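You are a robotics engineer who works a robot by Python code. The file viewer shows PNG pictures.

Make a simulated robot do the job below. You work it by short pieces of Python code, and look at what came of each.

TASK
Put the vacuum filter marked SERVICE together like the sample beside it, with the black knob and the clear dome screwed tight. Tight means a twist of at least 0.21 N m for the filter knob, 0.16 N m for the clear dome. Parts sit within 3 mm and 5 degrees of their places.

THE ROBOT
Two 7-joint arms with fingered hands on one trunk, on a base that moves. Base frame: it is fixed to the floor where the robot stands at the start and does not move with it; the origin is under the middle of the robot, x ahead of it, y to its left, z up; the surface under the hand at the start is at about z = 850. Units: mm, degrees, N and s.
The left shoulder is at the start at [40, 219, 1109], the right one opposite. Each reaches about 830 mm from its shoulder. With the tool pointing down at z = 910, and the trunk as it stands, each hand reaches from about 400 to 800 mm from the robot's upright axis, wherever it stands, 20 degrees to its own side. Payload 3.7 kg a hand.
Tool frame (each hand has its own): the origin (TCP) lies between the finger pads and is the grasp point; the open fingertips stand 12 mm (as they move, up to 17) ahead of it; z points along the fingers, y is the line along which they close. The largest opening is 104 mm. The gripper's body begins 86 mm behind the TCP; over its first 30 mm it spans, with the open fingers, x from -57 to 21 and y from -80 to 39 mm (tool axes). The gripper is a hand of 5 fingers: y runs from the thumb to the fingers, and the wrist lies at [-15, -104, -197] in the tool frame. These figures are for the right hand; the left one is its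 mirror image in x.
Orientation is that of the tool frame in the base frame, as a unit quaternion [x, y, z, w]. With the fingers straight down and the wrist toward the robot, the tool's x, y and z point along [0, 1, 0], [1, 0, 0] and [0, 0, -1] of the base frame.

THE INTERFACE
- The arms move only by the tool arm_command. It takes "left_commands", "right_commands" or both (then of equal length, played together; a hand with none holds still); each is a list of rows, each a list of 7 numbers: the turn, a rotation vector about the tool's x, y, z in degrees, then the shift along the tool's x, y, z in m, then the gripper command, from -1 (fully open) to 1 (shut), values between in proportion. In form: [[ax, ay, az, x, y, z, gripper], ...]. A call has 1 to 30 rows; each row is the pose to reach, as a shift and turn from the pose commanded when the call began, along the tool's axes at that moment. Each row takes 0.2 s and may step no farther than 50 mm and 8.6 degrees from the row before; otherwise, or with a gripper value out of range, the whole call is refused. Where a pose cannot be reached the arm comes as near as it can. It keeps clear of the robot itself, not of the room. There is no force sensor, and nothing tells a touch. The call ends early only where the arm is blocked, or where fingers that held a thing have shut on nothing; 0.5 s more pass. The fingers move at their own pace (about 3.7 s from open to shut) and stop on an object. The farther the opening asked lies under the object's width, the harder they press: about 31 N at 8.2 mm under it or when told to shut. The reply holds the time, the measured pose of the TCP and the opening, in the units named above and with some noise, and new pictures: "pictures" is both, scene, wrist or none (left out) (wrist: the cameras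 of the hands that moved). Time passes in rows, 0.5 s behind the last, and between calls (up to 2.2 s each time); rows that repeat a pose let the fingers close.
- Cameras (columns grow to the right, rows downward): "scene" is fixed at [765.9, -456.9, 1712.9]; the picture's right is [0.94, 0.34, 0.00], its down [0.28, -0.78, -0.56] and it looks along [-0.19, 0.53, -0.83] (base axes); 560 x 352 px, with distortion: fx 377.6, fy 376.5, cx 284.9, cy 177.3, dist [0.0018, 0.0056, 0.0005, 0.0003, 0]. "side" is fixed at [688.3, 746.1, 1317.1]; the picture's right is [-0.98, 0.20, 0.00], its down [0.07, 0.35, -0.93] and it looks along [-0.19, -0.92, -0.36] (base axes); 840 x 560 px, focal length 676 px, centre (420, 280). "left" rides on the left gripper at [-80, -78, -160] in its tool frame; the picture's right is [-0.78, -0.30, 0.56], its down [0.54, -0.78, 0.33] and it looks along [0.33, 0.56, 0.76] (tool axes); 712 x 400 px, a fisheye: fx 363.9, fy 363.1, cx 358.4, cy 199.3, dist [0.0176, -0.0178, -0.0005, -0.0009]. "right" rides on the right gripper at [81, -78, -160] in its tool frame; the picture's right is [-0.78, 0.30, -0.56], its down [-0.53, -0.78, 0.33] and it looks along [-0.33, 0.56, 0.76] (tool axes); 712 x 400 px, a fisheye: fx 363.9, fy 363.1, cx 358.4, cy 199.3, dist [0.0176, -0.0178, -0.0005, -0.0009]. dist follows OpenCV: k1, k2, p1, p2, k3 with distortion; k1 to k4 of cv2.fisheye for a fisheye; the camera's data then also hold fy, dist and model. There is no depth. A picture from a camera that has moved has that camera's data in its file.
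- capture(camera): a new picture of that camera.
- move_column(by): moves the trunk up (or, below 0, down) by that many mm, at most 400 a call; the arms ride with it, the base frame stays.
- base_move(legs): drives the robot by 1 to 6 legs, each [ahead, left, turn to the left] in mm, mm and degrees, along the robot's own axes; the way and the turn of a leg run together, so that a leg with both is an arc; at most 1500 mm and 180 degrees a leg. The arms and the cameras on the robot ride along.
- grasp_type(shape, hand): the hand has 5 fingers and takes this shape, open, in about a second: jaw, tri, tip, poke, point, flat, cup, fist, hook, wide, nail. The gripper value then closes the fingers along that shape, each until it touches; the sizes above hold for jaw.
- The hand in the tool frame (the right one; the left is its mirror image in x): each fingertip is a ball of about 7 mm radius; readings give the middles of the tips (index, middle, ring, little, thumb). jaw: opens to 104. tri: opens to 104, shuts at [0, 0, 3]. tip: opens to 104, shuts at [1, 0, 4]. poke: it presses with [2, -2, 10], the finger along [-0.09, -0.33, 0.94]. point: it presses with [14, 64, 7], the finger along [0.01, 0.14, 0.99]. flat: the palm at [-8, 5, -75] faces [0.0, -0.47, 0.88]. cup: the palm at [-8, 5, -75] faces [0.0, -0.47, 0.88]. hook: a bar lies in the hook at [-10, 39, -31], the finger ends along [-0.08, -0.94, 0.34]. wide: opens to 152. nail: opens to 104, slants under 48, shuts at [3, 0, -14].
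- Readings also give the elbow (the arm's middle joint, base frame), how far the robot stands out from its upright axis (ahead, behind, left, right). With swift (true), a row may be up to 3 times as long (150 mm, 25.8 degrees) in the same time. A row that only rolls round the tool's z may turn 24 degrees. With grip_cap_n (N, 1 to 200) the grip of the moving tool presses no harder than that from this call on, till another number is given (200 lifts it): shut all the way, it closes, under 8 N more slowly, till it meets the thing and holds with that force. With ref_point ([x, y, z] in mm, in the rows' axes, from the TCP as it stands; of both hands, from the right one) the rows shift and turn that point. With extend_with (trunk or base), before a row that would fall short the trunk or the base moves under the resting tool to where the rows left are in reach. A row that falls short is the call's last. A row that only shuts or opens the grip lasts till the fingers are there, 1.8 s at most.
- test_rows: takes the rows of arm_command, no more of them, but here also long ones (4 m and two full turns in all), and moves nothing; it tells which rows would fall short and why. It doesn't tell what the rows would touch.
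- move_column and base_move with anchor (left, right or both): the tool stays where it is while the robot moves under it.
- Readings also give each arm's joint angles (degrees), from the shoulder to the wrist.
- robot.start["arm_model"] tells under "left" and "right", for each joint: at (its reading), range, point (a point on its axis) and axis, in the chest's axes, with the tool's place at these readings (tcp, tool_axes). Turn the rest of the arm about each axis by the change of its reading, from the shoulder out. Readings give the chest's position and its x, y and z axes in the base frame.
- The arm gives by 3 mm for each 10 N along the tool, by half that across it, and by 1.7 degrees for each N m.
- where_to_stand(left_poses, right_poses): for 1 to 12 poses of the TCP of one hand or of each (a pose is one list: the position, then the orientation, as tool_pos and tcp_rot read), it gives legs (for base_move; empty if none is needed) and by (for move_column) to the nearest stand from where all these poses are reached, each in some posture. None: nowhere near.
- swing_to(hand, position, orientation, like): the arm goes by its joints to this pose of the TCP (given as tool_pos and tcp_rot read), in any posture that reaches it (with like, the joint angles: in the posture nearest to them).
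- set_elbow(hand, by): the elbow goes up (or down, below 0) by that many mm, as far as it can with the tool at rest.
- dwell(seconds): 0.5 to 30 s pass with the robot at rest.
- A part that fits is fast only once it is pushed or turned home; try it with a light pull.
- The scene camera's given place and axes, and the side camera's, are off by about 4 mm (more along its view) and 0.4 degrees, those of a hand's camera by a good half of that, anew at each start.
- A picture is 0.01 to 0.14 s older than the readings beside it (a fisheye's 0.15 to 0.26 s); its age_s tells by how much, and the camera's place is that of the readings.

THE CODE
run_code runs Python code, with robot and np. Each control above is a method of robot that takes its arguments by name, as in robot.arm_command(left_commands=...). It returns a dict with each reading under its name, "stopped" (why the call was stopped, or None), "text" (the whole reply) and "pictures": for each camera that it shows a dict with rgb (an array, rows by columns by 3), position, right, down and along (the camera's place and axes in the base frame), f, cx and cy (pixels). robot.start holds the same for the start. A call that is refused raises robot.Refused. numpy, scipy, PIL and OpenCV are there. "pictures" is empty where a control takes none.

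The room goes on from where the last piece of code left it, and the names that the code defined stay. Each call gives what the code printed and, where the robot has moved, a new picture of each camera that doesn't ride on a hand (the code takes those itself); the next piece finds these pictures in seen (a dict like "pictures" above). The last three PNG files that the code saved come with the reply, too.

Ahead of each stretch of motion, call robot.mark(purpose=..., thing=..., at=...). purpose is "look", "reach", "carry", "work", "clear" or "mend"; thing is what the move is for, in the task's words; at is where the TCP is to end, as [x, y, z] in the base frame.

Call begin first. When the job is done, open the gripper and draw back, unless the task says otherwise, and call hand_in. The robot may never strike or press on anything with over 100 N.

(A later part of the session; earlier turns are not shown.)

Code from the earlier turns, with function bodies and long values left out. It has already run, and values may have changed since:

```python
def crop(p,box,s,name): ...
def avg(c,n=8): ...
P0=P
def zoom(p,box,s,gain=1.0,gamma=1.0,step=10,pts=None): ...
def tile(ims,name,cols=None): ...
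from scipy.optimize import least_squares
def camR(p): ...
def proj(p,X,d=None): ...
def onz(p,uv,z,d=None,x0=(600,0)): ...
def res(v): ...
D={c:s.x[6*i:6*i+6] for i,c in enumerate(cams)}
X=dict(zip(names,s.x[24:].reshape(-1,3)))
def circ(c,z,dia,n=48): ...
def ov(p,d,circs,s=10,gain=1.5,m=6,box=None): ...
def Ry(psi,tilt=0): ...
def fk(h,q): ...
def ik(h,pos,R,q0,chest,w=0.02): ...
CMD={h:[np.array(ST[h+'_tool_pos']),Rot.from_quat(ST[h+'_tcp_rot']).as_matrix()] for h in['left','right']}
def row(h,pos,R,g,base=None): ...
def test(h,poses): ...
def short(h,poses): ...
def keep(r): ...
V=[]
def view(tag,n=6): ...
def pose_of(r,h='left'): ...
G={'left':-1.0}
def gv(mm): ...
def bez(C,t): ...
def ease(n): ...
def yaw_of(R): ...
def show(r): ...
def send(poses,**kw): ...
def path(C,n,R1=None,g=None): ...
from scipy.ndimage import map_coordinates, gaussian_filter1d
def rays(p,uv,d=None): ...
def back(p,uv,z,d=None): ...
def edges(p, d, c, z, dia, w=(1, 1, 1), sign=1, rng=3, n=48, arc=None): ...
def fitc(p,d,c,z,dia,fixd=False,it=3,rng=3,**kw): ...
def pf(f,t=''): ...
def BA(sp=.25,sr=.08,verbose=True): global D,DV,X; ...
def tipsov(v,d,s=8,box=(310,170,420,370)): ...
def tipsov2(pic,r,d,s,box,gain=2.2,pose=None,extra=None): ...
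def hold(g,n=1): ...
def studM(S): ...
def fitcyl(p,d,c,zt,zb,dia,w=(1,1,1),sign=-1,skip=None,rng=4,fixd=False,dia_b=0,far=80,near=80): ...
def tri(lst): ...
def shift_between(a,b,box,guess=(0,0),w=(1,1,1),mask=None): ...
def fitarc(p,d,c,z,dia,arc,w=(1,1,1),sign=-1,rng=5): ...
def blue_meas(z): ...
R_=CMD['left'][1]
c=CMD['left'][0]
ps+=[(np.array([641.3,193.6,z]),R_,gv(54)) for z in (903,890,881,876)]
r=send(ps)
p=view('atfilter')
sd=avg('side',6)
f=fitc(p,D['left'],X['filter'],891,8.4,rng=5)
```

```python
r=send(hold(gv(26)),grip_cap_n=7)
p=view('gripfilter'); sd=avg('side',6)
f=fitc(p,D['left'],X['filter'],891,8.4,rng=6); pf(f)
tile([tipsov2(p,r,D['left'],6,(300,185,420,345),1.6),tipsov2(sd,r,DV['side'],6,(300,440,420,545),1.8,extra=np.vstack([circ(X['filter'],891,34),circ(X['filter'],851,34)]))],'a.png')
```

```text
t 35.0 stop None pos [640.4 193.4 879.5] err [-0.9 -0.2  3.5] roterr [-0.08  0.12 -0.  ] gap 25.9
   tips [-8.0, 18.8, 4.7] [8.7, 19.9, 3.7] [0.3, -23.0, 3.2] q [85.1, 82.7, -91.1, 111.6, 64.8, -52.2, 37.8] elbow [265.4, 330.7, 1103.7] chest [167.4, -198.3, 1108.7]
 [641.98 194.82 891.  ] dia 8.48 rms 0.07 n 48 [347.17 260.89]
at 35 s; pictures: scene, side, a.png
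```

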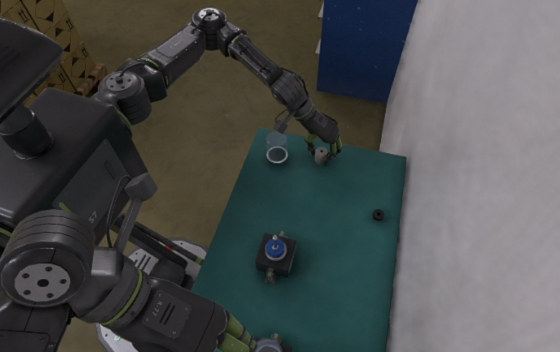

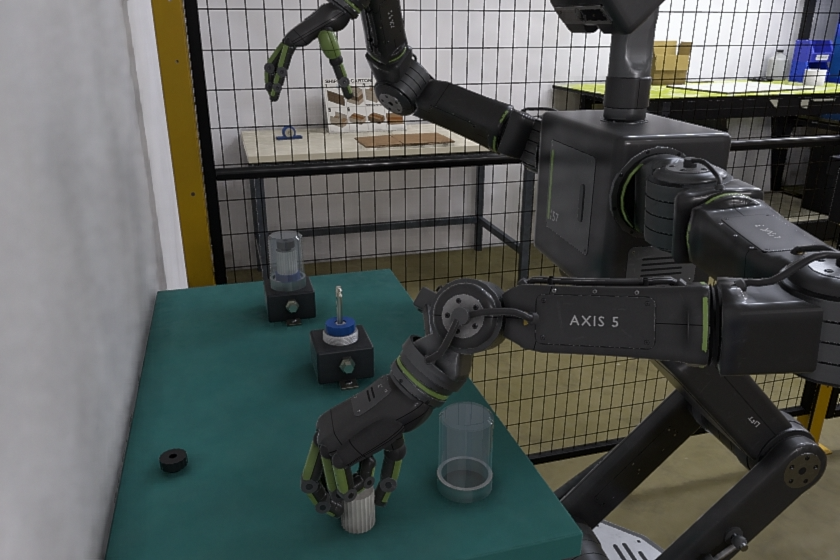

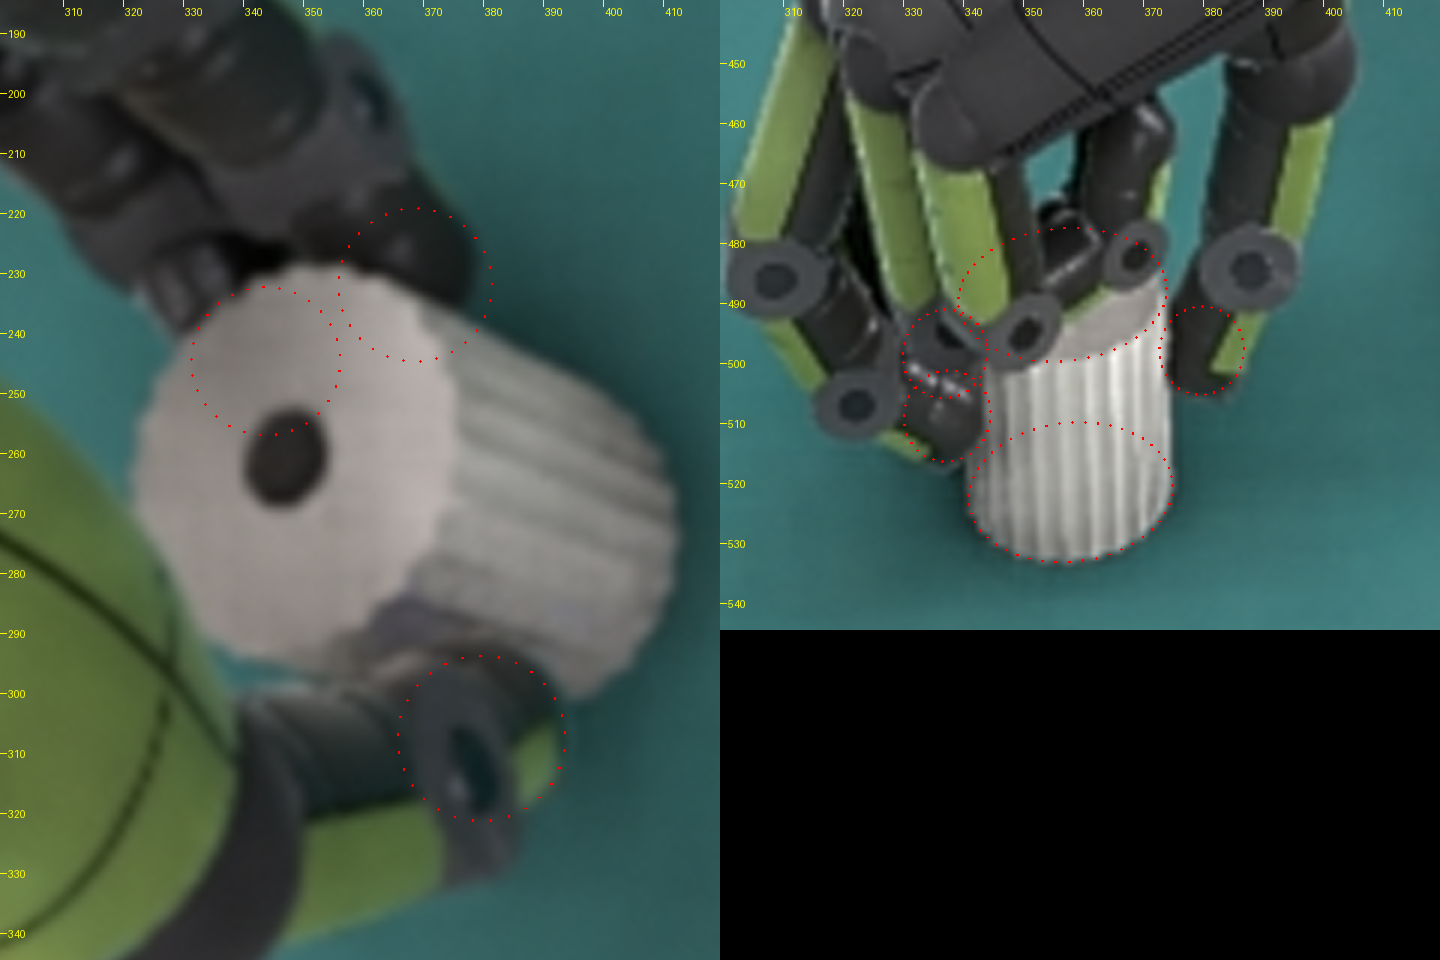

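```python
robot.mark(purpose='carry',thing='white filter element',at=[625.5,-131,951])
c=CMD['left'][0]; g=G['left']
ps=[(c+[0,0,4],R_,g),(c+[0,0,14],R_,g)]
ps+=[(bez([c+[0,0,14],(641,193,1030),(625.1,-130.8,1100),(625.1,-130.8,1024)],t),R_,g) for t in ease(17)]
ps+=[(np.array([625.1,-130.8,z]),R_,g) for z in (1017,1012)]
print(test('left',[(p_,R) for p_,R,g in ps]).split('\n')[0]); print(np.array([q[0] for q in ps])[-8:])
r=send(ps)
p=view('filterover'); sd=avg('side',8); sc=avg('scene',8)
f=fitc(p,D['left'],X['boss'],1026,8.4,rng=6); pf(f)
FM=lambda c,z:[(c,z,8.5),(c,z,34),(c,z-40,34),(X['boss'],978.7,7)]
tile([zoom(p,(300,200,450,340),5,1.4),ov(sd,DV['side'],FM(X['boss'],1026),10,1.3,box=(310,235,370,305))],'a.png')
```

```text
every row is in reach
[[ 627.28  -86.57 1054.27]
 [ 626.29 -106.67 1050.23]
 [ 625.64 -119.82 1043.94]
 [ 625.28 -127.09 1036.67]
 [ 625.13 -130.15 1029.66]
 [ 625.1  -130.8  1024.  ]
 [ 625.1  -130.8  1017.  ]
 [ 625.1  -130.8  1012.  ]]
t 40.5 stop None pos [ 625.3 -132.1 1014.2] err [ 0.2 -1.3  2.2] roterr [ 0.    0.04 -0.  ] gap 28.5
   tips [-9.2, 19.2, 4.3] [8.7, 19.9, 3.7] [-0.2, -23.3, 2.9] q [105.6, 32.8, -87.1, 117.6, 68.6, -90.3, 84.3] elbow [472.9, 175.5, 1188.4] chest [168.7, -199.2, 1109.0]
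 [ 625.75 -128.46 1026.  ] dia 8.84 rms 0.10 n 48 [347.26 262.31]
at 40 s; pictures: scene, side, a.png
```

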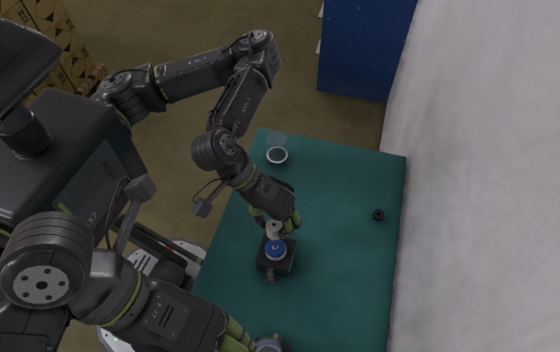

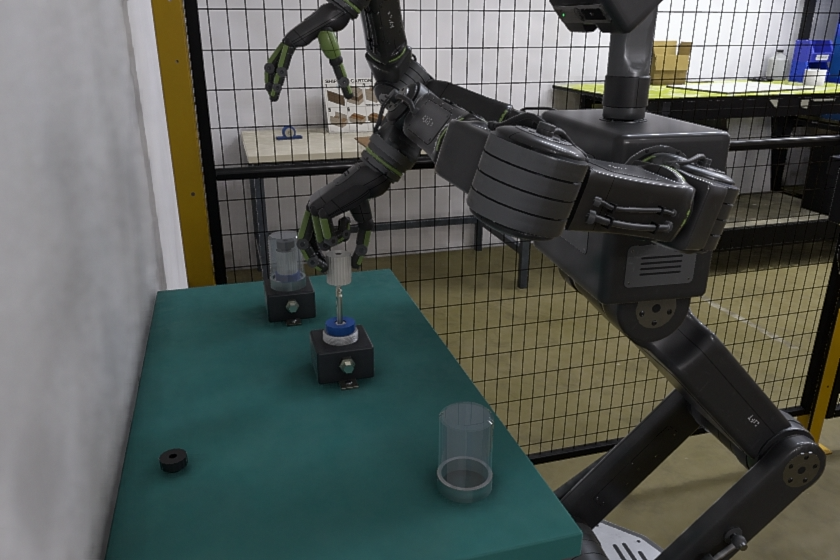

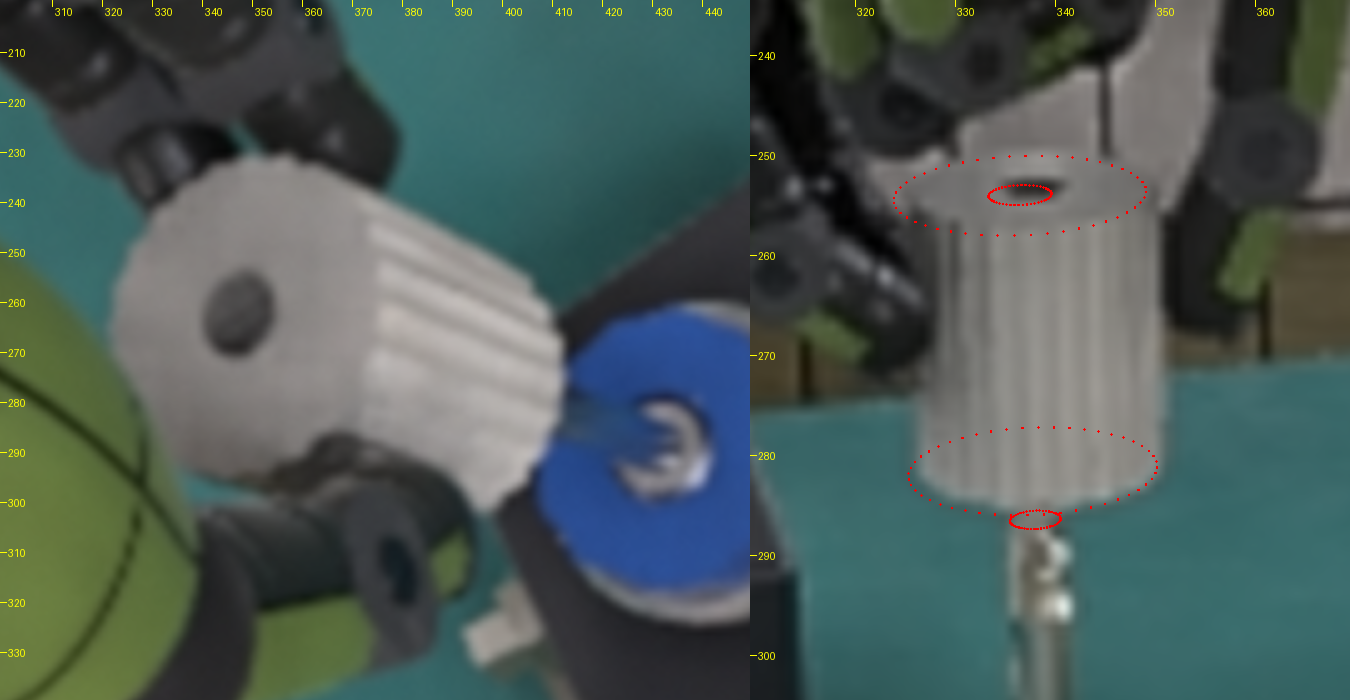

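```python
def axis_of(q): a=np.array([np.radians(q[3]),np.radians(q[4]),1.]); return a/np.linalg.norm(a)
def ring(q,h,dia,ang):
    a=axis_of(q); u=np.array([1,0,0.])-a[0]*a; u/=np.linalg.norm(u); v=np.cross(a,u); t=np.radians(ang)
    n=np.outer(np.cos(t),u)+np.outer(np.sin(t),v); return q[:3]+h*a+dia/2*n, np.cross(a,n), n
def sil(q,h0,h1,dia,cam,side,n=12):
    a=axis_of(q); v=q[:3]-cam; v-=(v@a)*a; L=np.linalg.norm(v); v/=L; s=dia/2/L; nn=side*np.cross(a,v)*np.sqrt(1-s*s)-v*s
    return q[:3]+np.outer(np.linspace(h0,h1,n),a)+dia/2*nn, np.tile(a,(n,1)), np.tile(nn,(n,1))
def azim(p,c): return np.degrees(np.arctan2(c[1]-p['position'][1],c[0]-p['position'][0]))
def search(p,A,N,w,sign,rng):
    I=p['rgbf']@np.array(w,float); s=np.arange(-rng,rng+.01,.1); Q=A[:,None,:]+s[None,:,None]*N[:,None,:]
    x0=max(0,int(Q[...,0].min())-8); y0=max(0,int(Q[...,1].min())-8)
    v=map_coordinates(I[y0:int(Q[...,1].max())+9,x0:int(Q[...,0].max())+9],[Q[...,1]-y0,Q[...,0]-x0],order=3,mode='nearest')
    g=gaussian_filter1d(np.gradient(v,axis=1),4,axis=1,mode='nearest'); g=g*sign if sign else np.abs(g); j=g.argmax(1)
    ok=(j>0)&(j<len(s)-1)&(g.max(1)>.15); return Q[np.arange(len(A)),j],ok
def jfit(F,pics,q0,prior,iters=(4,2.5,2),verbose=True):
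    # F: (name,cam,fn(q)->(P,T,Nout),w,sign,sigma); q: 5 part params + 3 hand cam shift ; per-feature bias
    q=np.r_[q0,0,0,0.]; pq=q.copy(); ps_=np.r_[prior,1.2,1.2,1.2]; b=np.zeros(len(F))
    def pj(cam,Pw,q): return proj(pics[cam][0],Pw-(q[5:8] if cam=='left' else 0),pics[cam][1])
    for rng in iters:
        Mx=[]
        for name,cam,fn,w,sign,sg in F:
            Pw,T,No=fn(q); A=pj(cam,Pw,q); t=pj(cam,Pw+.1*T,q)-A; N=np.c_[t[:,1],-t[:,0]]; N/=np.linalg.norm(N,axis=1)[:,None]
            N*=np.sign(((pj(cam,Pw+.1*No,q)-A)*N).sum(1))[:,None]
            E,ok=search(pics[cam][0],A,N,w,sign,rng*(1.3 if cam=='left' else .7)); Mx.append((E,N,ok))
        def res(v):
            r=[]
            for i,((name,cam,fn,w,sign,sg),(E,N,ok)) in enumerate(zip(F,Mx)):
                r.append(((((E-pj(cam,fn(v[:8])[0],v[:8]))*N).sum(1)-v[8+i])/sg)[ok])
            return r+[(v[:8]-pq)/ps_,v[8:]/.25]
        s=least_squares(lambda v:np.concatenate(res(v)),np.r_[q,b],loss='soft_l1'); q=s.x[:8]; b=s.x[8:]
    sdv=np.sqrt(np.diag(np.linalg.inv(s.jac.T@s.jac)))[:8]
    print('q',q,'\nsd',sdv)
    if verbose:
        for f,r,bb in zip(F,res(s.x),b): print('  ',f[0],f[1],len(r),'bias %.2f rms %.2f'%(bb,np.sqrt(np.mean((r*f[5])**2)) if len(r) else 0))
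    pts={c:np.vstack([E[ok] for f,(E,N,ok) in zip(F,Mx) if f[1]==c]) for c in {f[1] for f in F}}
    return q,pts
AX=np.r_[X['boss'][:2],0,0,0]; W1=(1,1,1); ar=lambda a,b,n:np.linspace(a,b,n)
def filt_fit(z,c=None,show_=True,lowvis=True):
    pics={'left':(p,D['left']),'side':(sd,DV['side']),'scene':(sc,DV['scene'])}; al=azim(p,AX); as_=azim(sd,AX); ac=azim(sc,AX)
    F=[('hole','left',lambda q:ring(q,40,8.5,ar(0,345,24)),W1,1,.4),
       ('toprim','left',lambda q:ring(q,40,33.5,ar(al-80,al+30,24)),W1,-1,.6),
       ('botrim','left',lambda q:ring(q,0,33.5,ar(al+140,al+255,24)),(1,0,0),-1,.6),
       ('sil','left',lambda q:sil(q,3,20,33.8,p['position'],-1,6),(1,0,0),-1,.6),
       ('boss','left',lambda q:ring(AX,900.7,49.2,ar(al+100,al+260,30)),(1,0,0),-1,.4),
       ('hole','side',lambda q:ring(q,40,8.5,ar(0,330,12)),W1,1,.5),
       ('silL','side',lambda q:sil(q,2,14,33.8,sd['position'],1,8),(1,0,0),-1,.3),
       ('silR','side',lambda q:sil(q,2,12,33.8,sd['position'],-1,8),(1,0,0),-1,.3),
       ('bot','side',lambda q:ring(q,0,33.5,np.r_[ar(as_+105,as_+158,8),ar(as_+202,as_+255,8)]),(1,0,0),-1,.3),
       ('hole','scene',lambda q:ring(q,40,7.6,ar(0,330,12)),W1,1,.35)]
    if lowvis: F.append(('bluehole','left',lambda q:ring(AX,924.7,16,ar(al+60,al+300,20)),(-1,0,1),1,.6))
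    q,pts=jfit(F,pics,np.r_[AX[:2] if c is None else c,z,0,0],[5,5,5,3,3])
    print('bottom off',q[:2]-AX[:2],'top off',(q[:3]+40*axis_of(q))[:2]-AX[:2])
    tile([zoom(p,(300,200,480,340),5,1.4,pts=pts['left']),zoom(sd,(315,235,365,335),7,1.3,pts=pts['side']),zoom(sc,(258,210,292,265),12,1.6,pts=pts['scene'])],'a.png')
    return q
q=filt_fit(986,(625,-130))
```

```text
q [ 624.95 -128.76  987.67   -0.34   -0.63   -0.08    0.18    0.05] 
sd [0.18 0.22 0.19 0.3  0.34 0.24 0.24 0.61]
   hole left 24 bias 0.14 rms 0.18
   toprim left 24 bias -0.11 rms 0.33
   botrim left 24 bias -0.05 rms 0.27
   sil left 6 bias 0.07 rms 0.16
   boss left 30 bias -0.21 rms 0.39
   hole side 12 bias 0.01 rms 0.22
   silL side 8 bias -0.15 rms 0.35
   silR side 8 bias -0.02 rms 0.32
   bot side 16 bias 0.05 rms 0.16
   hole scene 12 bias -0.04 rms 0.15
   bluehole left 20 bias -0.05 rms 0.44
bottom off [-1.08  2.11] top off [-1.32  1.67]
at 40 s; pictures: a.png
```

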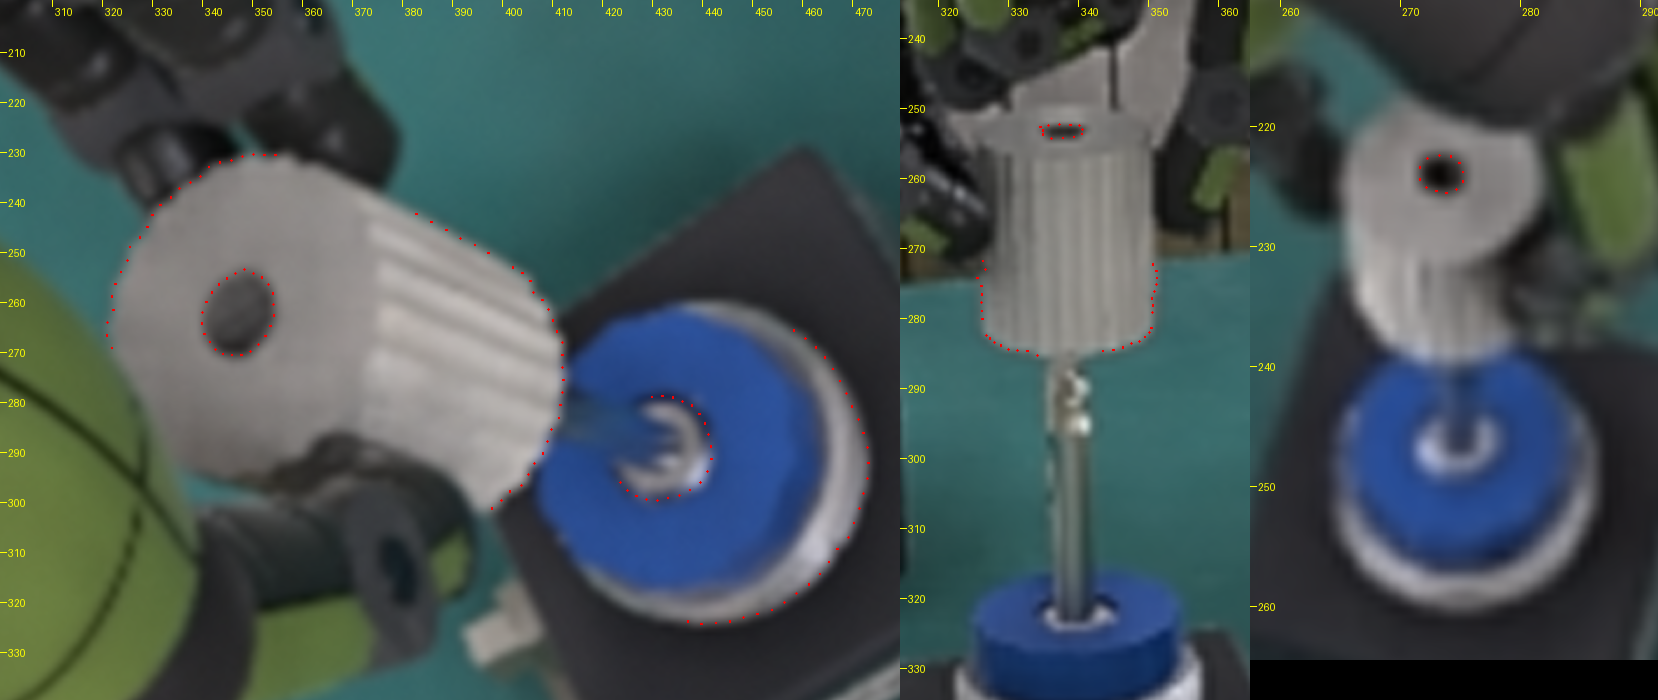

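```python
c=CMD['left'][0]
r=send([(c+d,R_,g) for d in ([.6,-1,-2],[1,-1.6,-5],[1,-1.6,-7])])
def look(tag):
    global p,sd,sc
    p=view(tag); sd=avg('side',8); sc=avg('scene',8)
look('filterover2'); q=filt_fit(980.7)
```

```text
t 41.6 stop None pos [ 625.6 -132.2 1004.5] err [-0.5  0.2 -0.5] roterr [ 0.   0.2 -0. ] gap 27.4
   tips [-9.2, 19.2, 4.3] [8.1, 19.9, 4.5] [-0.1, -23.4, 3.2] q [105.6, 32.7, -88.7, 118.0, 67.9, -89.2, 85.3] elbow [471.2, 173.7, 1183.4] chest [168.7, -199.2, 1108.7]
q [ 625.32 -130.51  978.65   -0.53    1.3    -0.29   -1.68    0.1 ] 
sd [0.17 0.22 0.19 0.29 0.35 0.23 0.22 0.58]
   hole left 24 bias 0.07 rms 0.18
   toprim left 24 bias -0.02 rms 0.33
   botrim left 24 bias -0.01 rms 0.30
   sil left 6 bias 0.05 rms 0.20
   boss left 30 bias -0.05 rms 0.27
   hole side 12 bias -0.02 rms 0.14
   silL side 6 bias -0.04 rms 0.38
   silR side 8 bias -0.13 rms 0.09
   bot side 16 bias 0.01 rms 0.14
   hole scene 12 bias -0.02 rms 0.18
   bluehole left 20 bias -0.08 rms 0.47
bottom off [-0.72  0.36] top off [-1.09  1.27]
at 42 s; pictures: scene, side, a.png
```

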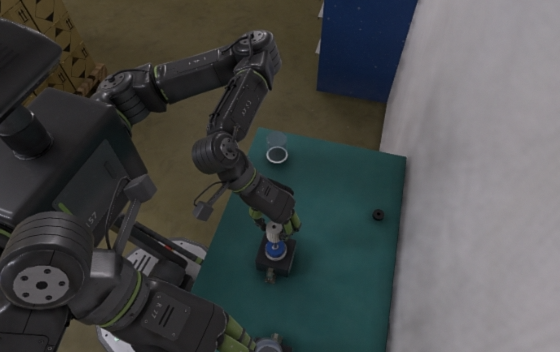

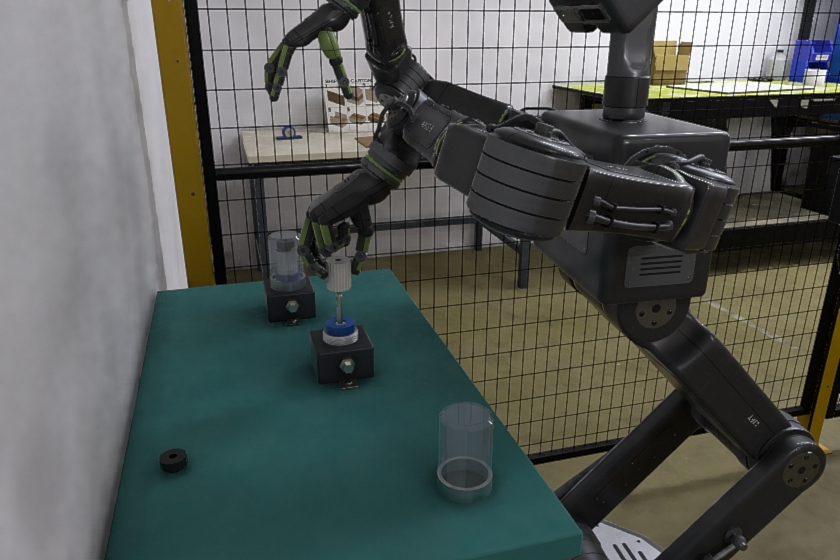

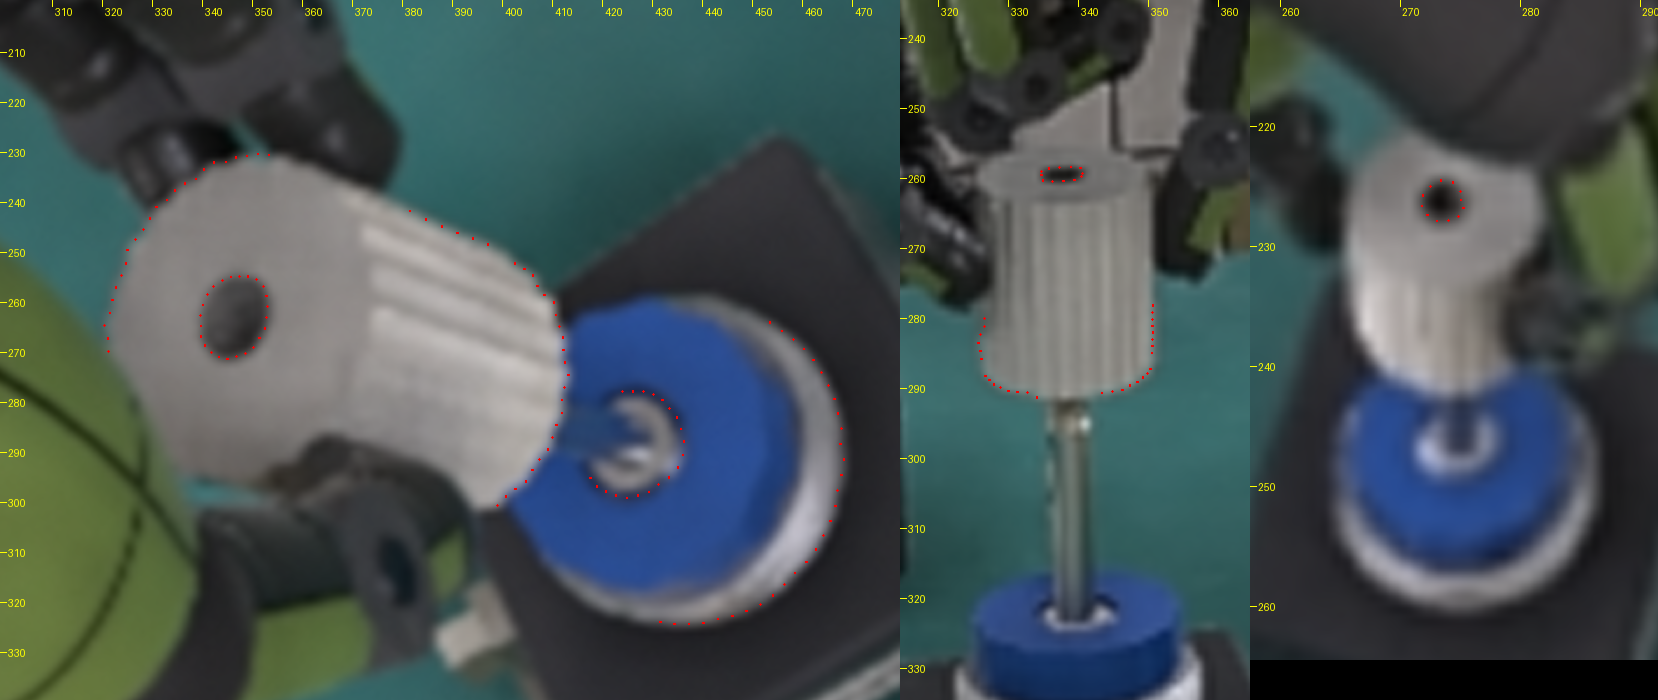

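```python
c=CMD['left'][0]
r=send([(c+d,R_,g) for d in ([.6,-.5,-.3],[.7,-.6,-1.8],[.7,-.6,-3.5],[.7,-.6,-5.5])])
look('filteron'); q=filt_fit(973.5)
```

```text
t 42.7 stop None pos [ 627.6 -133.1 1000.8] err [ 0.8 -0.1  1.3] roterr [ 0.    0.04 -0.  ] gap 27.7
   tips [-8.3, 19.4, 3.5] [8.1, 19.9, 4.5] [-0.1, -23.4, 3.2] q [105.1, 32.4, -89.1, 117.8, 67.1, -88.9, 85.5] elbow [474.8, 172.5, 1184.1] chest [168.7, -199.2, 1108.7]
q [ 626.94 -131.22  975.16    0.26    0.07   -0.04   -0.02   -0.33] 
sd [0.18 0.26 0.2  0.31 0.38 0.24 0.25 0.6 ]
   hole left 24 bias 0.14 rms 0.16
   toprim left 24 bias -0.03 rms 0.36
   botrim left 24 bias -0.27 rms 0.28
   sil left 6 bias 0.04 rms 0.10
   boss left 30 bias -0.19 rms 0.56
   hole side 12 bias -0.07 rms 0.33
   silL side 6 bias -0.15 rms 0.32
   silR side 8 bias 0.03 rms 0.08
   bot side 16 bias 0.15 rms 0.11
   hole scene 12 bias -0.04 rms 0.12
   bluehole left 20 bias -0.04 rms 0.58
bottom off [ 0.9  -0.34] top off [ 1.08 -0.29]
at 43 s; pictures: scene, side, a.png
```

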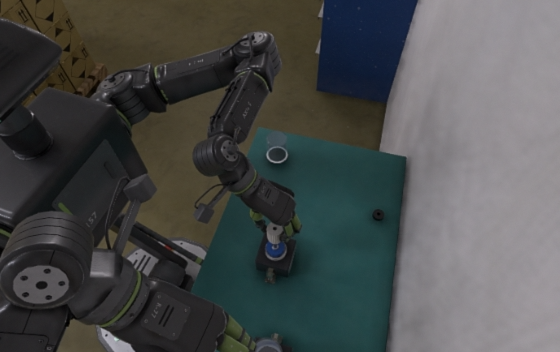

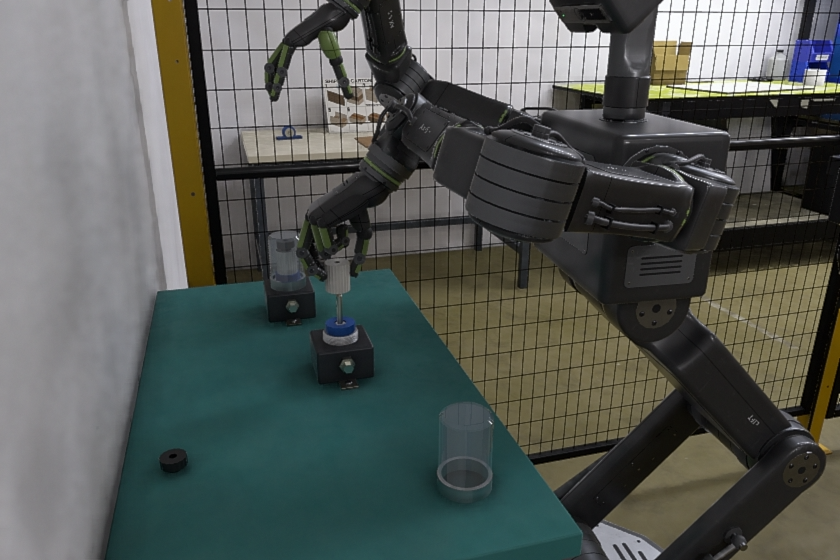

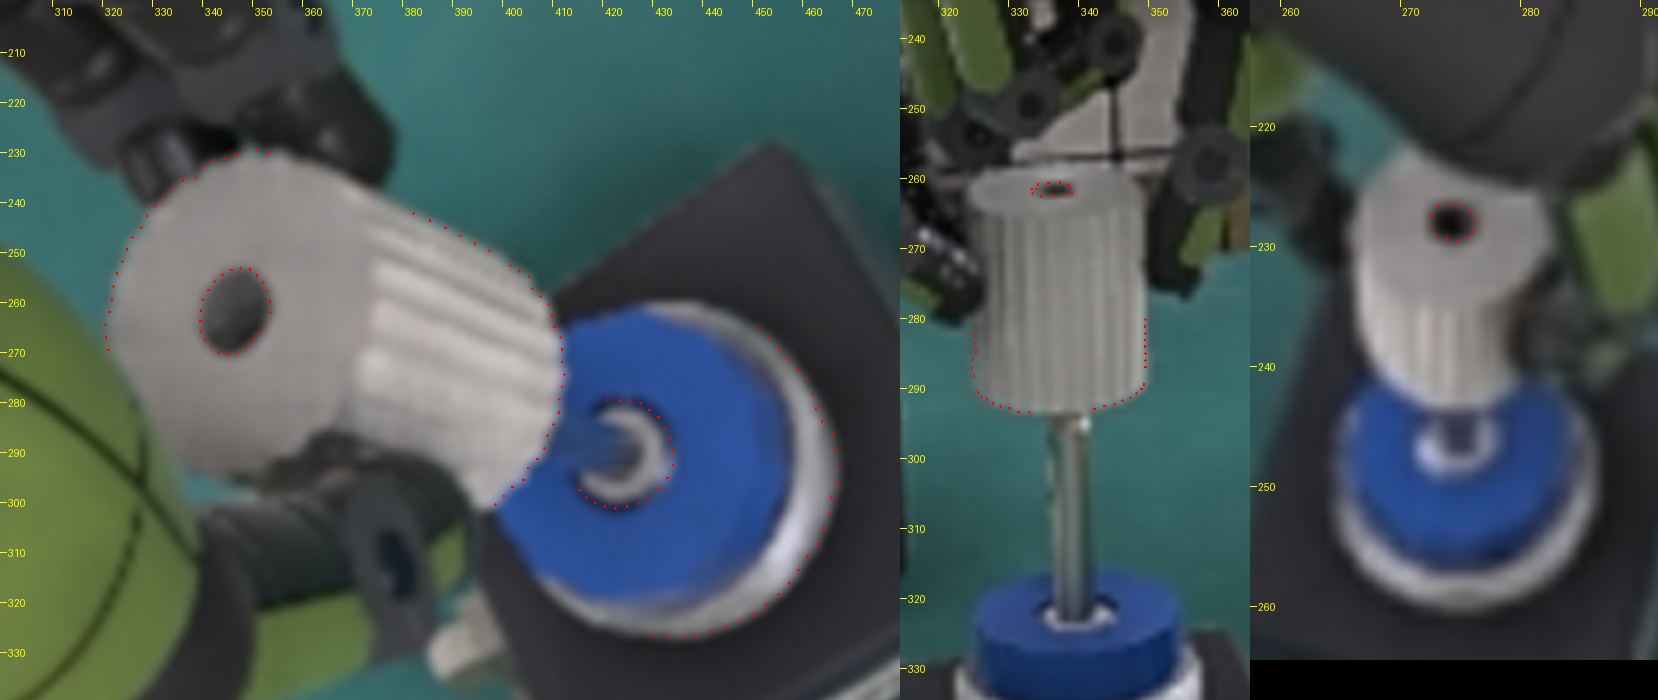

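```python
c=CMD['left'][0]
r=send([(c+[-.5*min(1,i/2+.5),.1,dz],R_,g) for i,dz in enumerate((-3,-8,-15,-23,-31,-39,-45,-49,-51.5))])
look('filterhome')
tile([zoom(p,(300,200,450,340),5,1.4),ov(sd,DV['side'],FM(X['boss'],964.7),10,1.3,box=(310,275,370,350))],'a.png')
```

```text
t 44.7 stop None pos [ 626.3 -131.9  952.4] err [-0.   1.   4.4] roterr [ 0.    0.04 -0.  ] gap 27.7
   tips [-8.3, 19.4, 3.5] [8.1, 19.9, 4.5] [-0.7, -21.7, 3.0] q [99.4, 32.8, -92.6, 120.2, 59.6, -86.7, 88.9] elbow [480.2, 176.0, 1149.8] chest [168.5, -199.4, 1108.7]
at 45 s; pictures: scene, side, a.png
```

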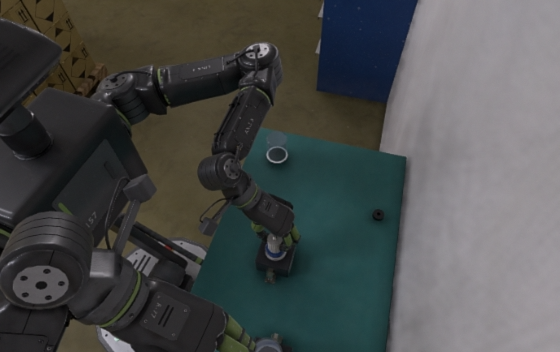

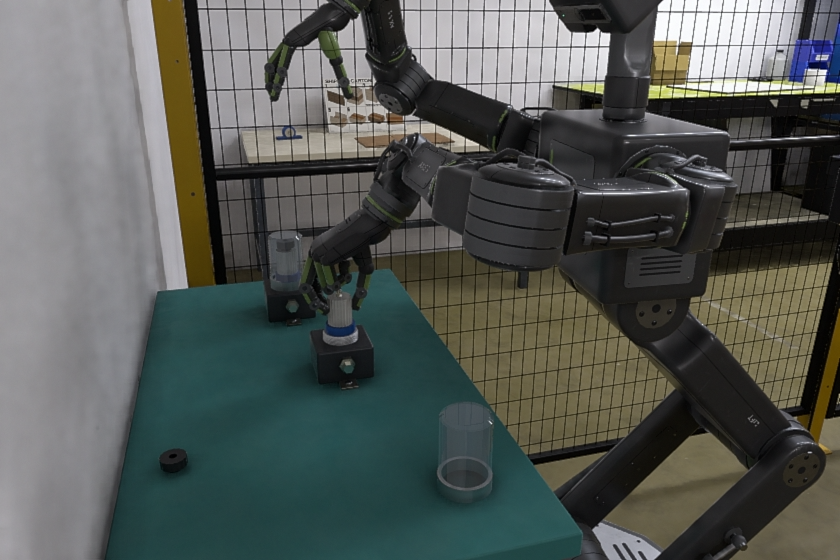

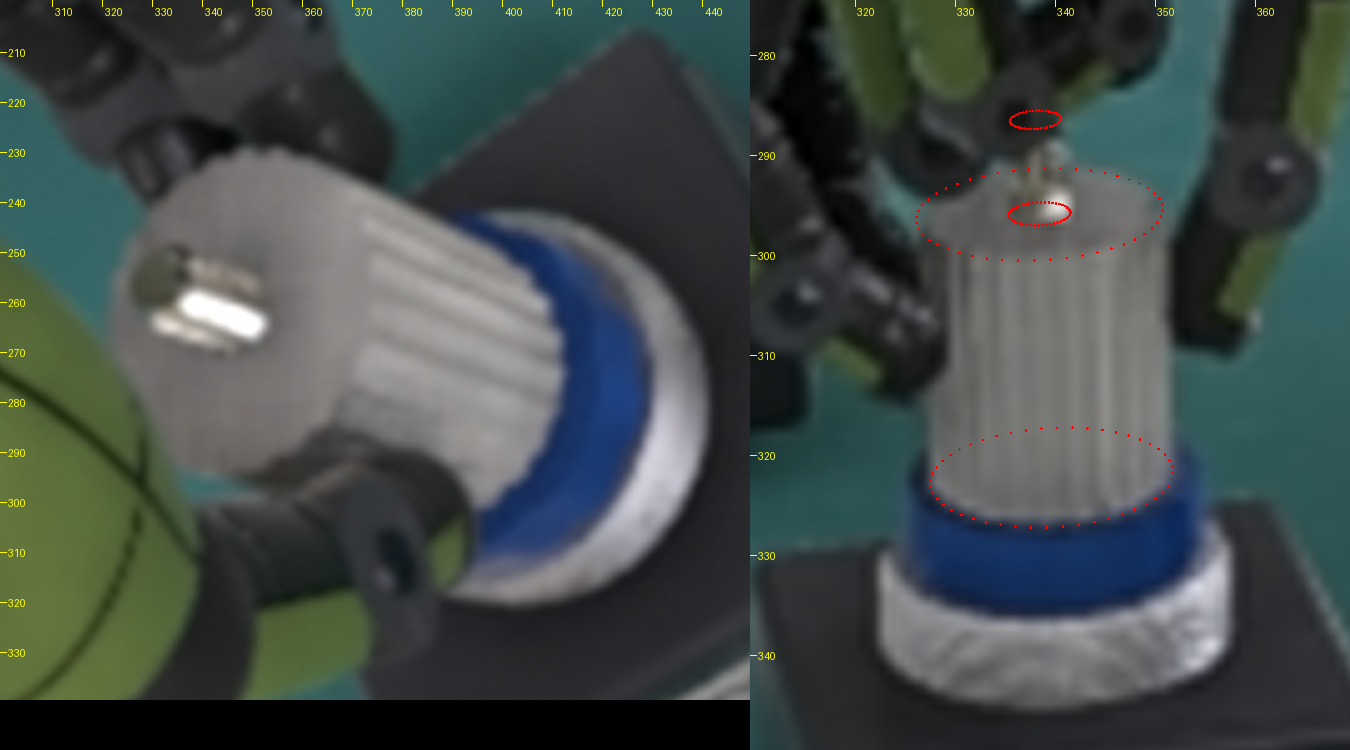

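```python
c=CMD['left'][0]; g=gv(42)
K=np.array([833.0,66.3]); RK=Ry(50,-1.5)
up=[(c+[0,0,dz],R_,g) for dz in (5,17,33,50)]
base_=[up[-1][0],R_]; sv=CMD['left']; CMD['left']=base_
go=path([(660,-95,1035),(825,62,990),(K[0],K[1],890)],14,RK,g)+[(np.r_[K,z],RK,g) for z in (884,881)]
CMD['left']=sv
t=test('left',[(a,b) for a,b,_ in up+go]+[(np.r_[K,863],RK)]); print(t)
assert t.startswith('every')
robot.mark(purpose='clear',thing='white filter element',at=[float(x) for x in up[-1][0]])
r=send(hold(g)+up)
robot.mark(purpose='reach',thing='black filter knob',at=[833,66.3,863.5])
r=send(go)
look('overknob')
f=fitc(p,D['left'],X['knob'],867.7,8.2,rng=6); pf(f)
tile([tipsov2(p,r,D['left'],6,(310,195,430,345),2.5),tipsov2(sd,r,DV['side'],5,(100,370,250,490),1.8)],'a.png')
tile([ov(sd,DV['side'],FM(X['boss'],964.7),11,1.3,box=(310,275,370,350))],'b.png')
```

```text
every row is in reach
left fingertips at the last pose, as now bent (base frame): [[851.0, 75.0, 860.0], [840.0, 86.0, 860.0], [810.0, 78.0, 929.0], [800.0, 85.0, 933.0], [820.0, 48.0, 860.0]]
t 46.9 stop None pos [ 627.5 -134.3  999.2] err [ 1.2 -1.4  1.2] roterr [ 0.    0.04 -0.  ] gap 43.0
   tips [-8.8, 28.2, 3.8] [7.8, 27.7, 3.8] [-0.7, -28.8, 3.0] q [104.8, 32.3, -89.1, 117.6, 66.8, -88.8, 85.5] elbow [475.6, 174.2, 1177.8] chest [167.9, -200.6, 1107.8]
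t 50.4 stop None pos [834.2  66.4 881.3] err [1.2 0.1 0.3] roterr [-0.01  0.06 -0.13] gap 43.1
   tips [-8.8, 28.2, 3.8] [7.8, 27.7, 3.8] [-0.7, -28.8, 3.0] q [90.6, 26.6, -98.0, 61.9, 55.2, -81.6, 90.2] elbow [500.1, 142.9, 1109.4] chest [169.4, -201.2, 1109.6]
 [835.11  64.25 867.7 ] dia 8.68 rms 0.08 n 48 [380.69 272.01]
at 50 s; pictures: scene, side, a.png, b.png
```

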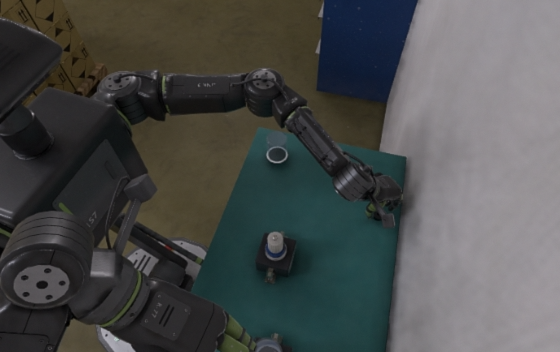

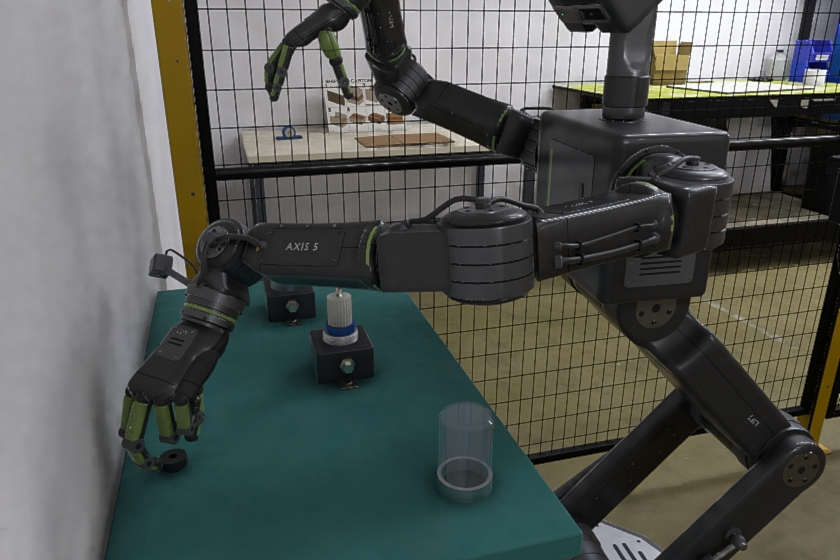

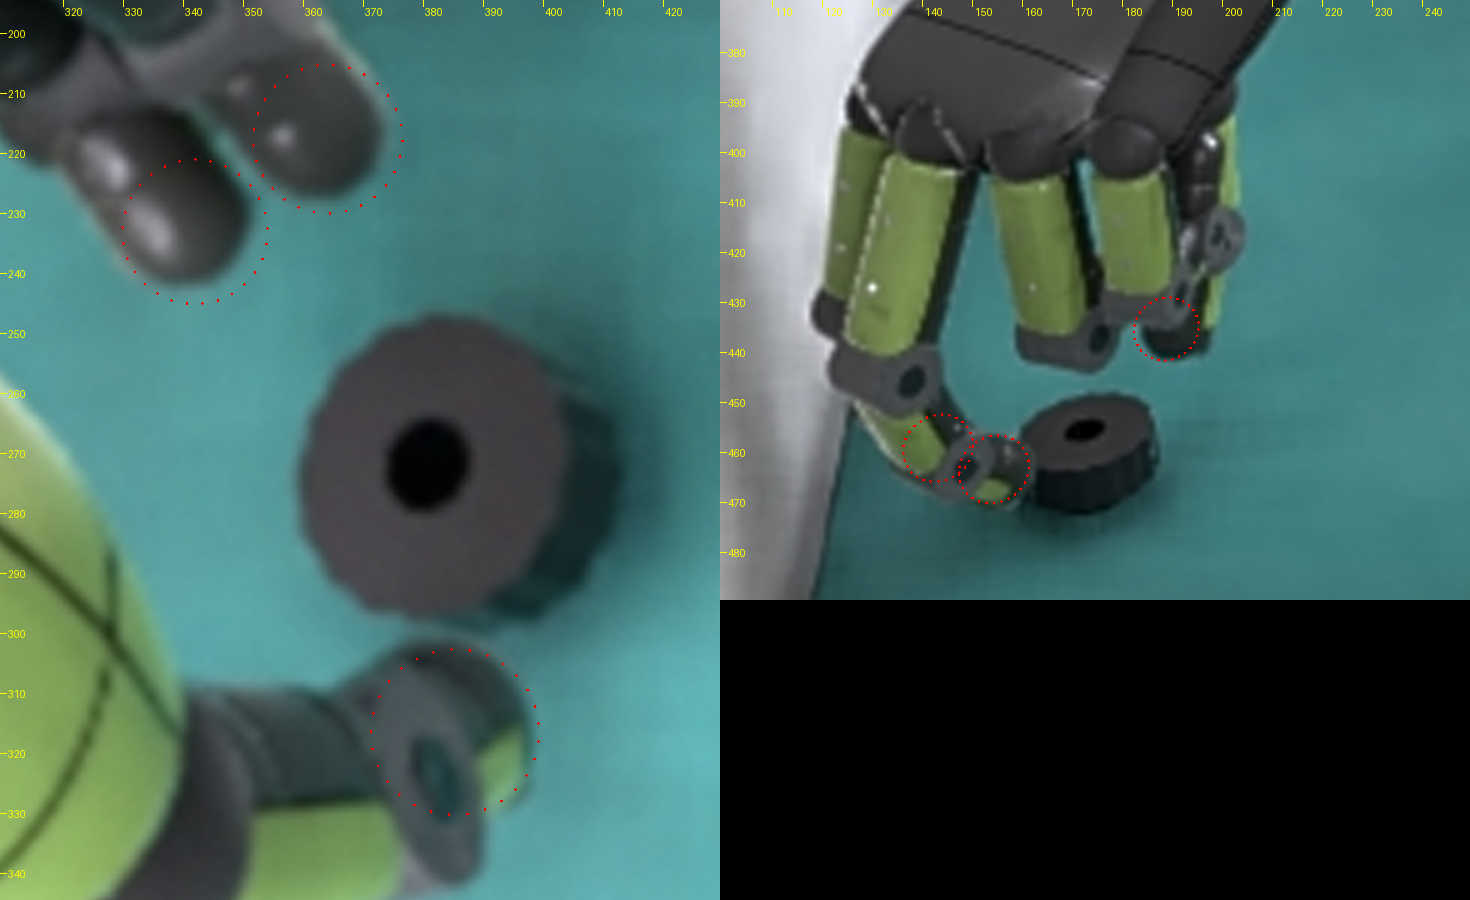

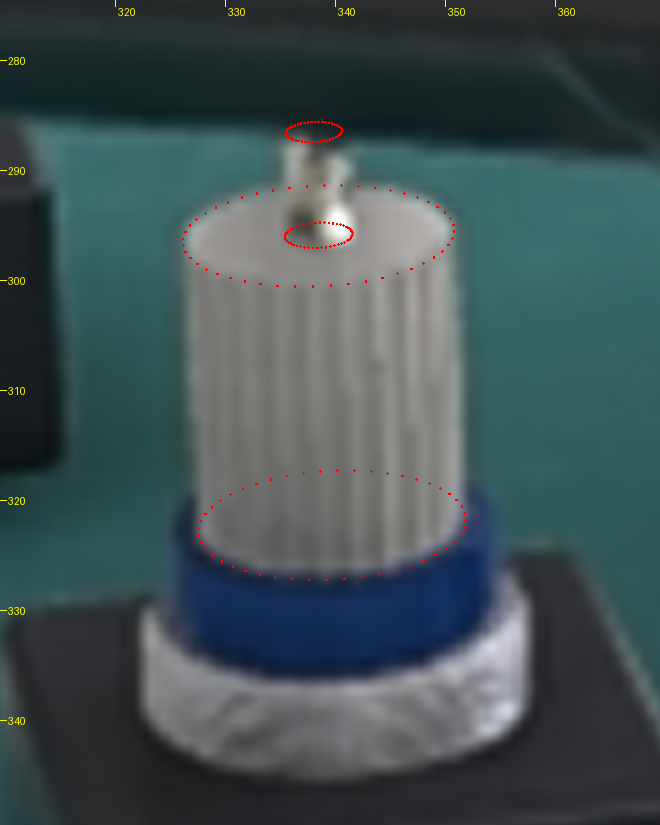

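```python
MP=np.array([pose_of(v['r'])[1].T@(v['p']['position']-pose_of(v['r'])[0]) for v in V]); print(MP.mean(0),MP.std(0),MP[-1])
tz=r['left_tool_pos'][2]
print(f['c']-back(p,(362,267),tz+2.4,D['left'])[0])
f2=fitc(p,D['left'],f['c'],867.7,28,w=(-1,1,0),arc=[(20,180)],rng=4); pf(f2)
f2=fitcyl(p,D['left'],f['c'],867.7,855.7,28,w=(0,1,0),sign=1); pf(f2)
f2=fitcyl(P0['side'],DV['side'],X['knob'],867.7,855.7,28,w=(0,1,0),sign=1,rng=2); pf(f2)
```

```text
[ -79.58  -76.7  -159.67] [0.85 0.85 1.04] [ -80.7   -76.95 -160.16]
[  1.08  -1.35 -16.  ]
 [835.18  64.37 867.7 ] dia 28.57 rms 0.16 n 22 [380.57 271.81]
 [835.11  64.51 861.7 ] dia 28.33 rms 0.22 n 62 [385.8  273.87]
 [832.59  65.66 861.7 ] dia 28.08 rms 0.51 n 64 [173.12 459.96]
at 50 s; pictures: none, as the robot has not moved
```

```python
c=CMD['left'][0]
ps=path([c+[1,-1.2,-6],c+[1,-1.2,-17.3]],4)
r=send(ps+[(ps[-1][0],RK,gv(19))],grip_cap_n=7)
look('gripknob')
f=fitc(p,D['left'],f['c'],867.7,8.4,rng=6); pf(f)
tile([tipsov2(p,r,D['left'],6,(310,195,430,345),2.5),tipsov2(sd,r,DV['side'],7,(115,390,225,490),2.2,extra=np.vstack([circ(X['knob'],867.7,28.3),circ(X['knob'],855.7,28.3)]))],'a.png')
```

```text
t 53.0 stop None pos [834.5  65.6 862.6] err [ 0.5  0.5 -1.1] roterr [ 0.1   0.03 -0.24] gap 24.7
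   tips [-8.6, 19.0, 4.1] [9.4, 19.3, 3.8] [-0.1, -18.6, 2.9] q [88.8, 26.1, -98.1, 61.0, 54.2, -80.2, 90.8] elbow [498.7, 140.2, 1103.1] chest [169.4, -201.2, 1109.6]
 [833.82  67.74 867.7 ] dia 8.82 rms 0.11 n 48 [358.35 262.56]
at 53 s; pictures: scene, side, a.png
```

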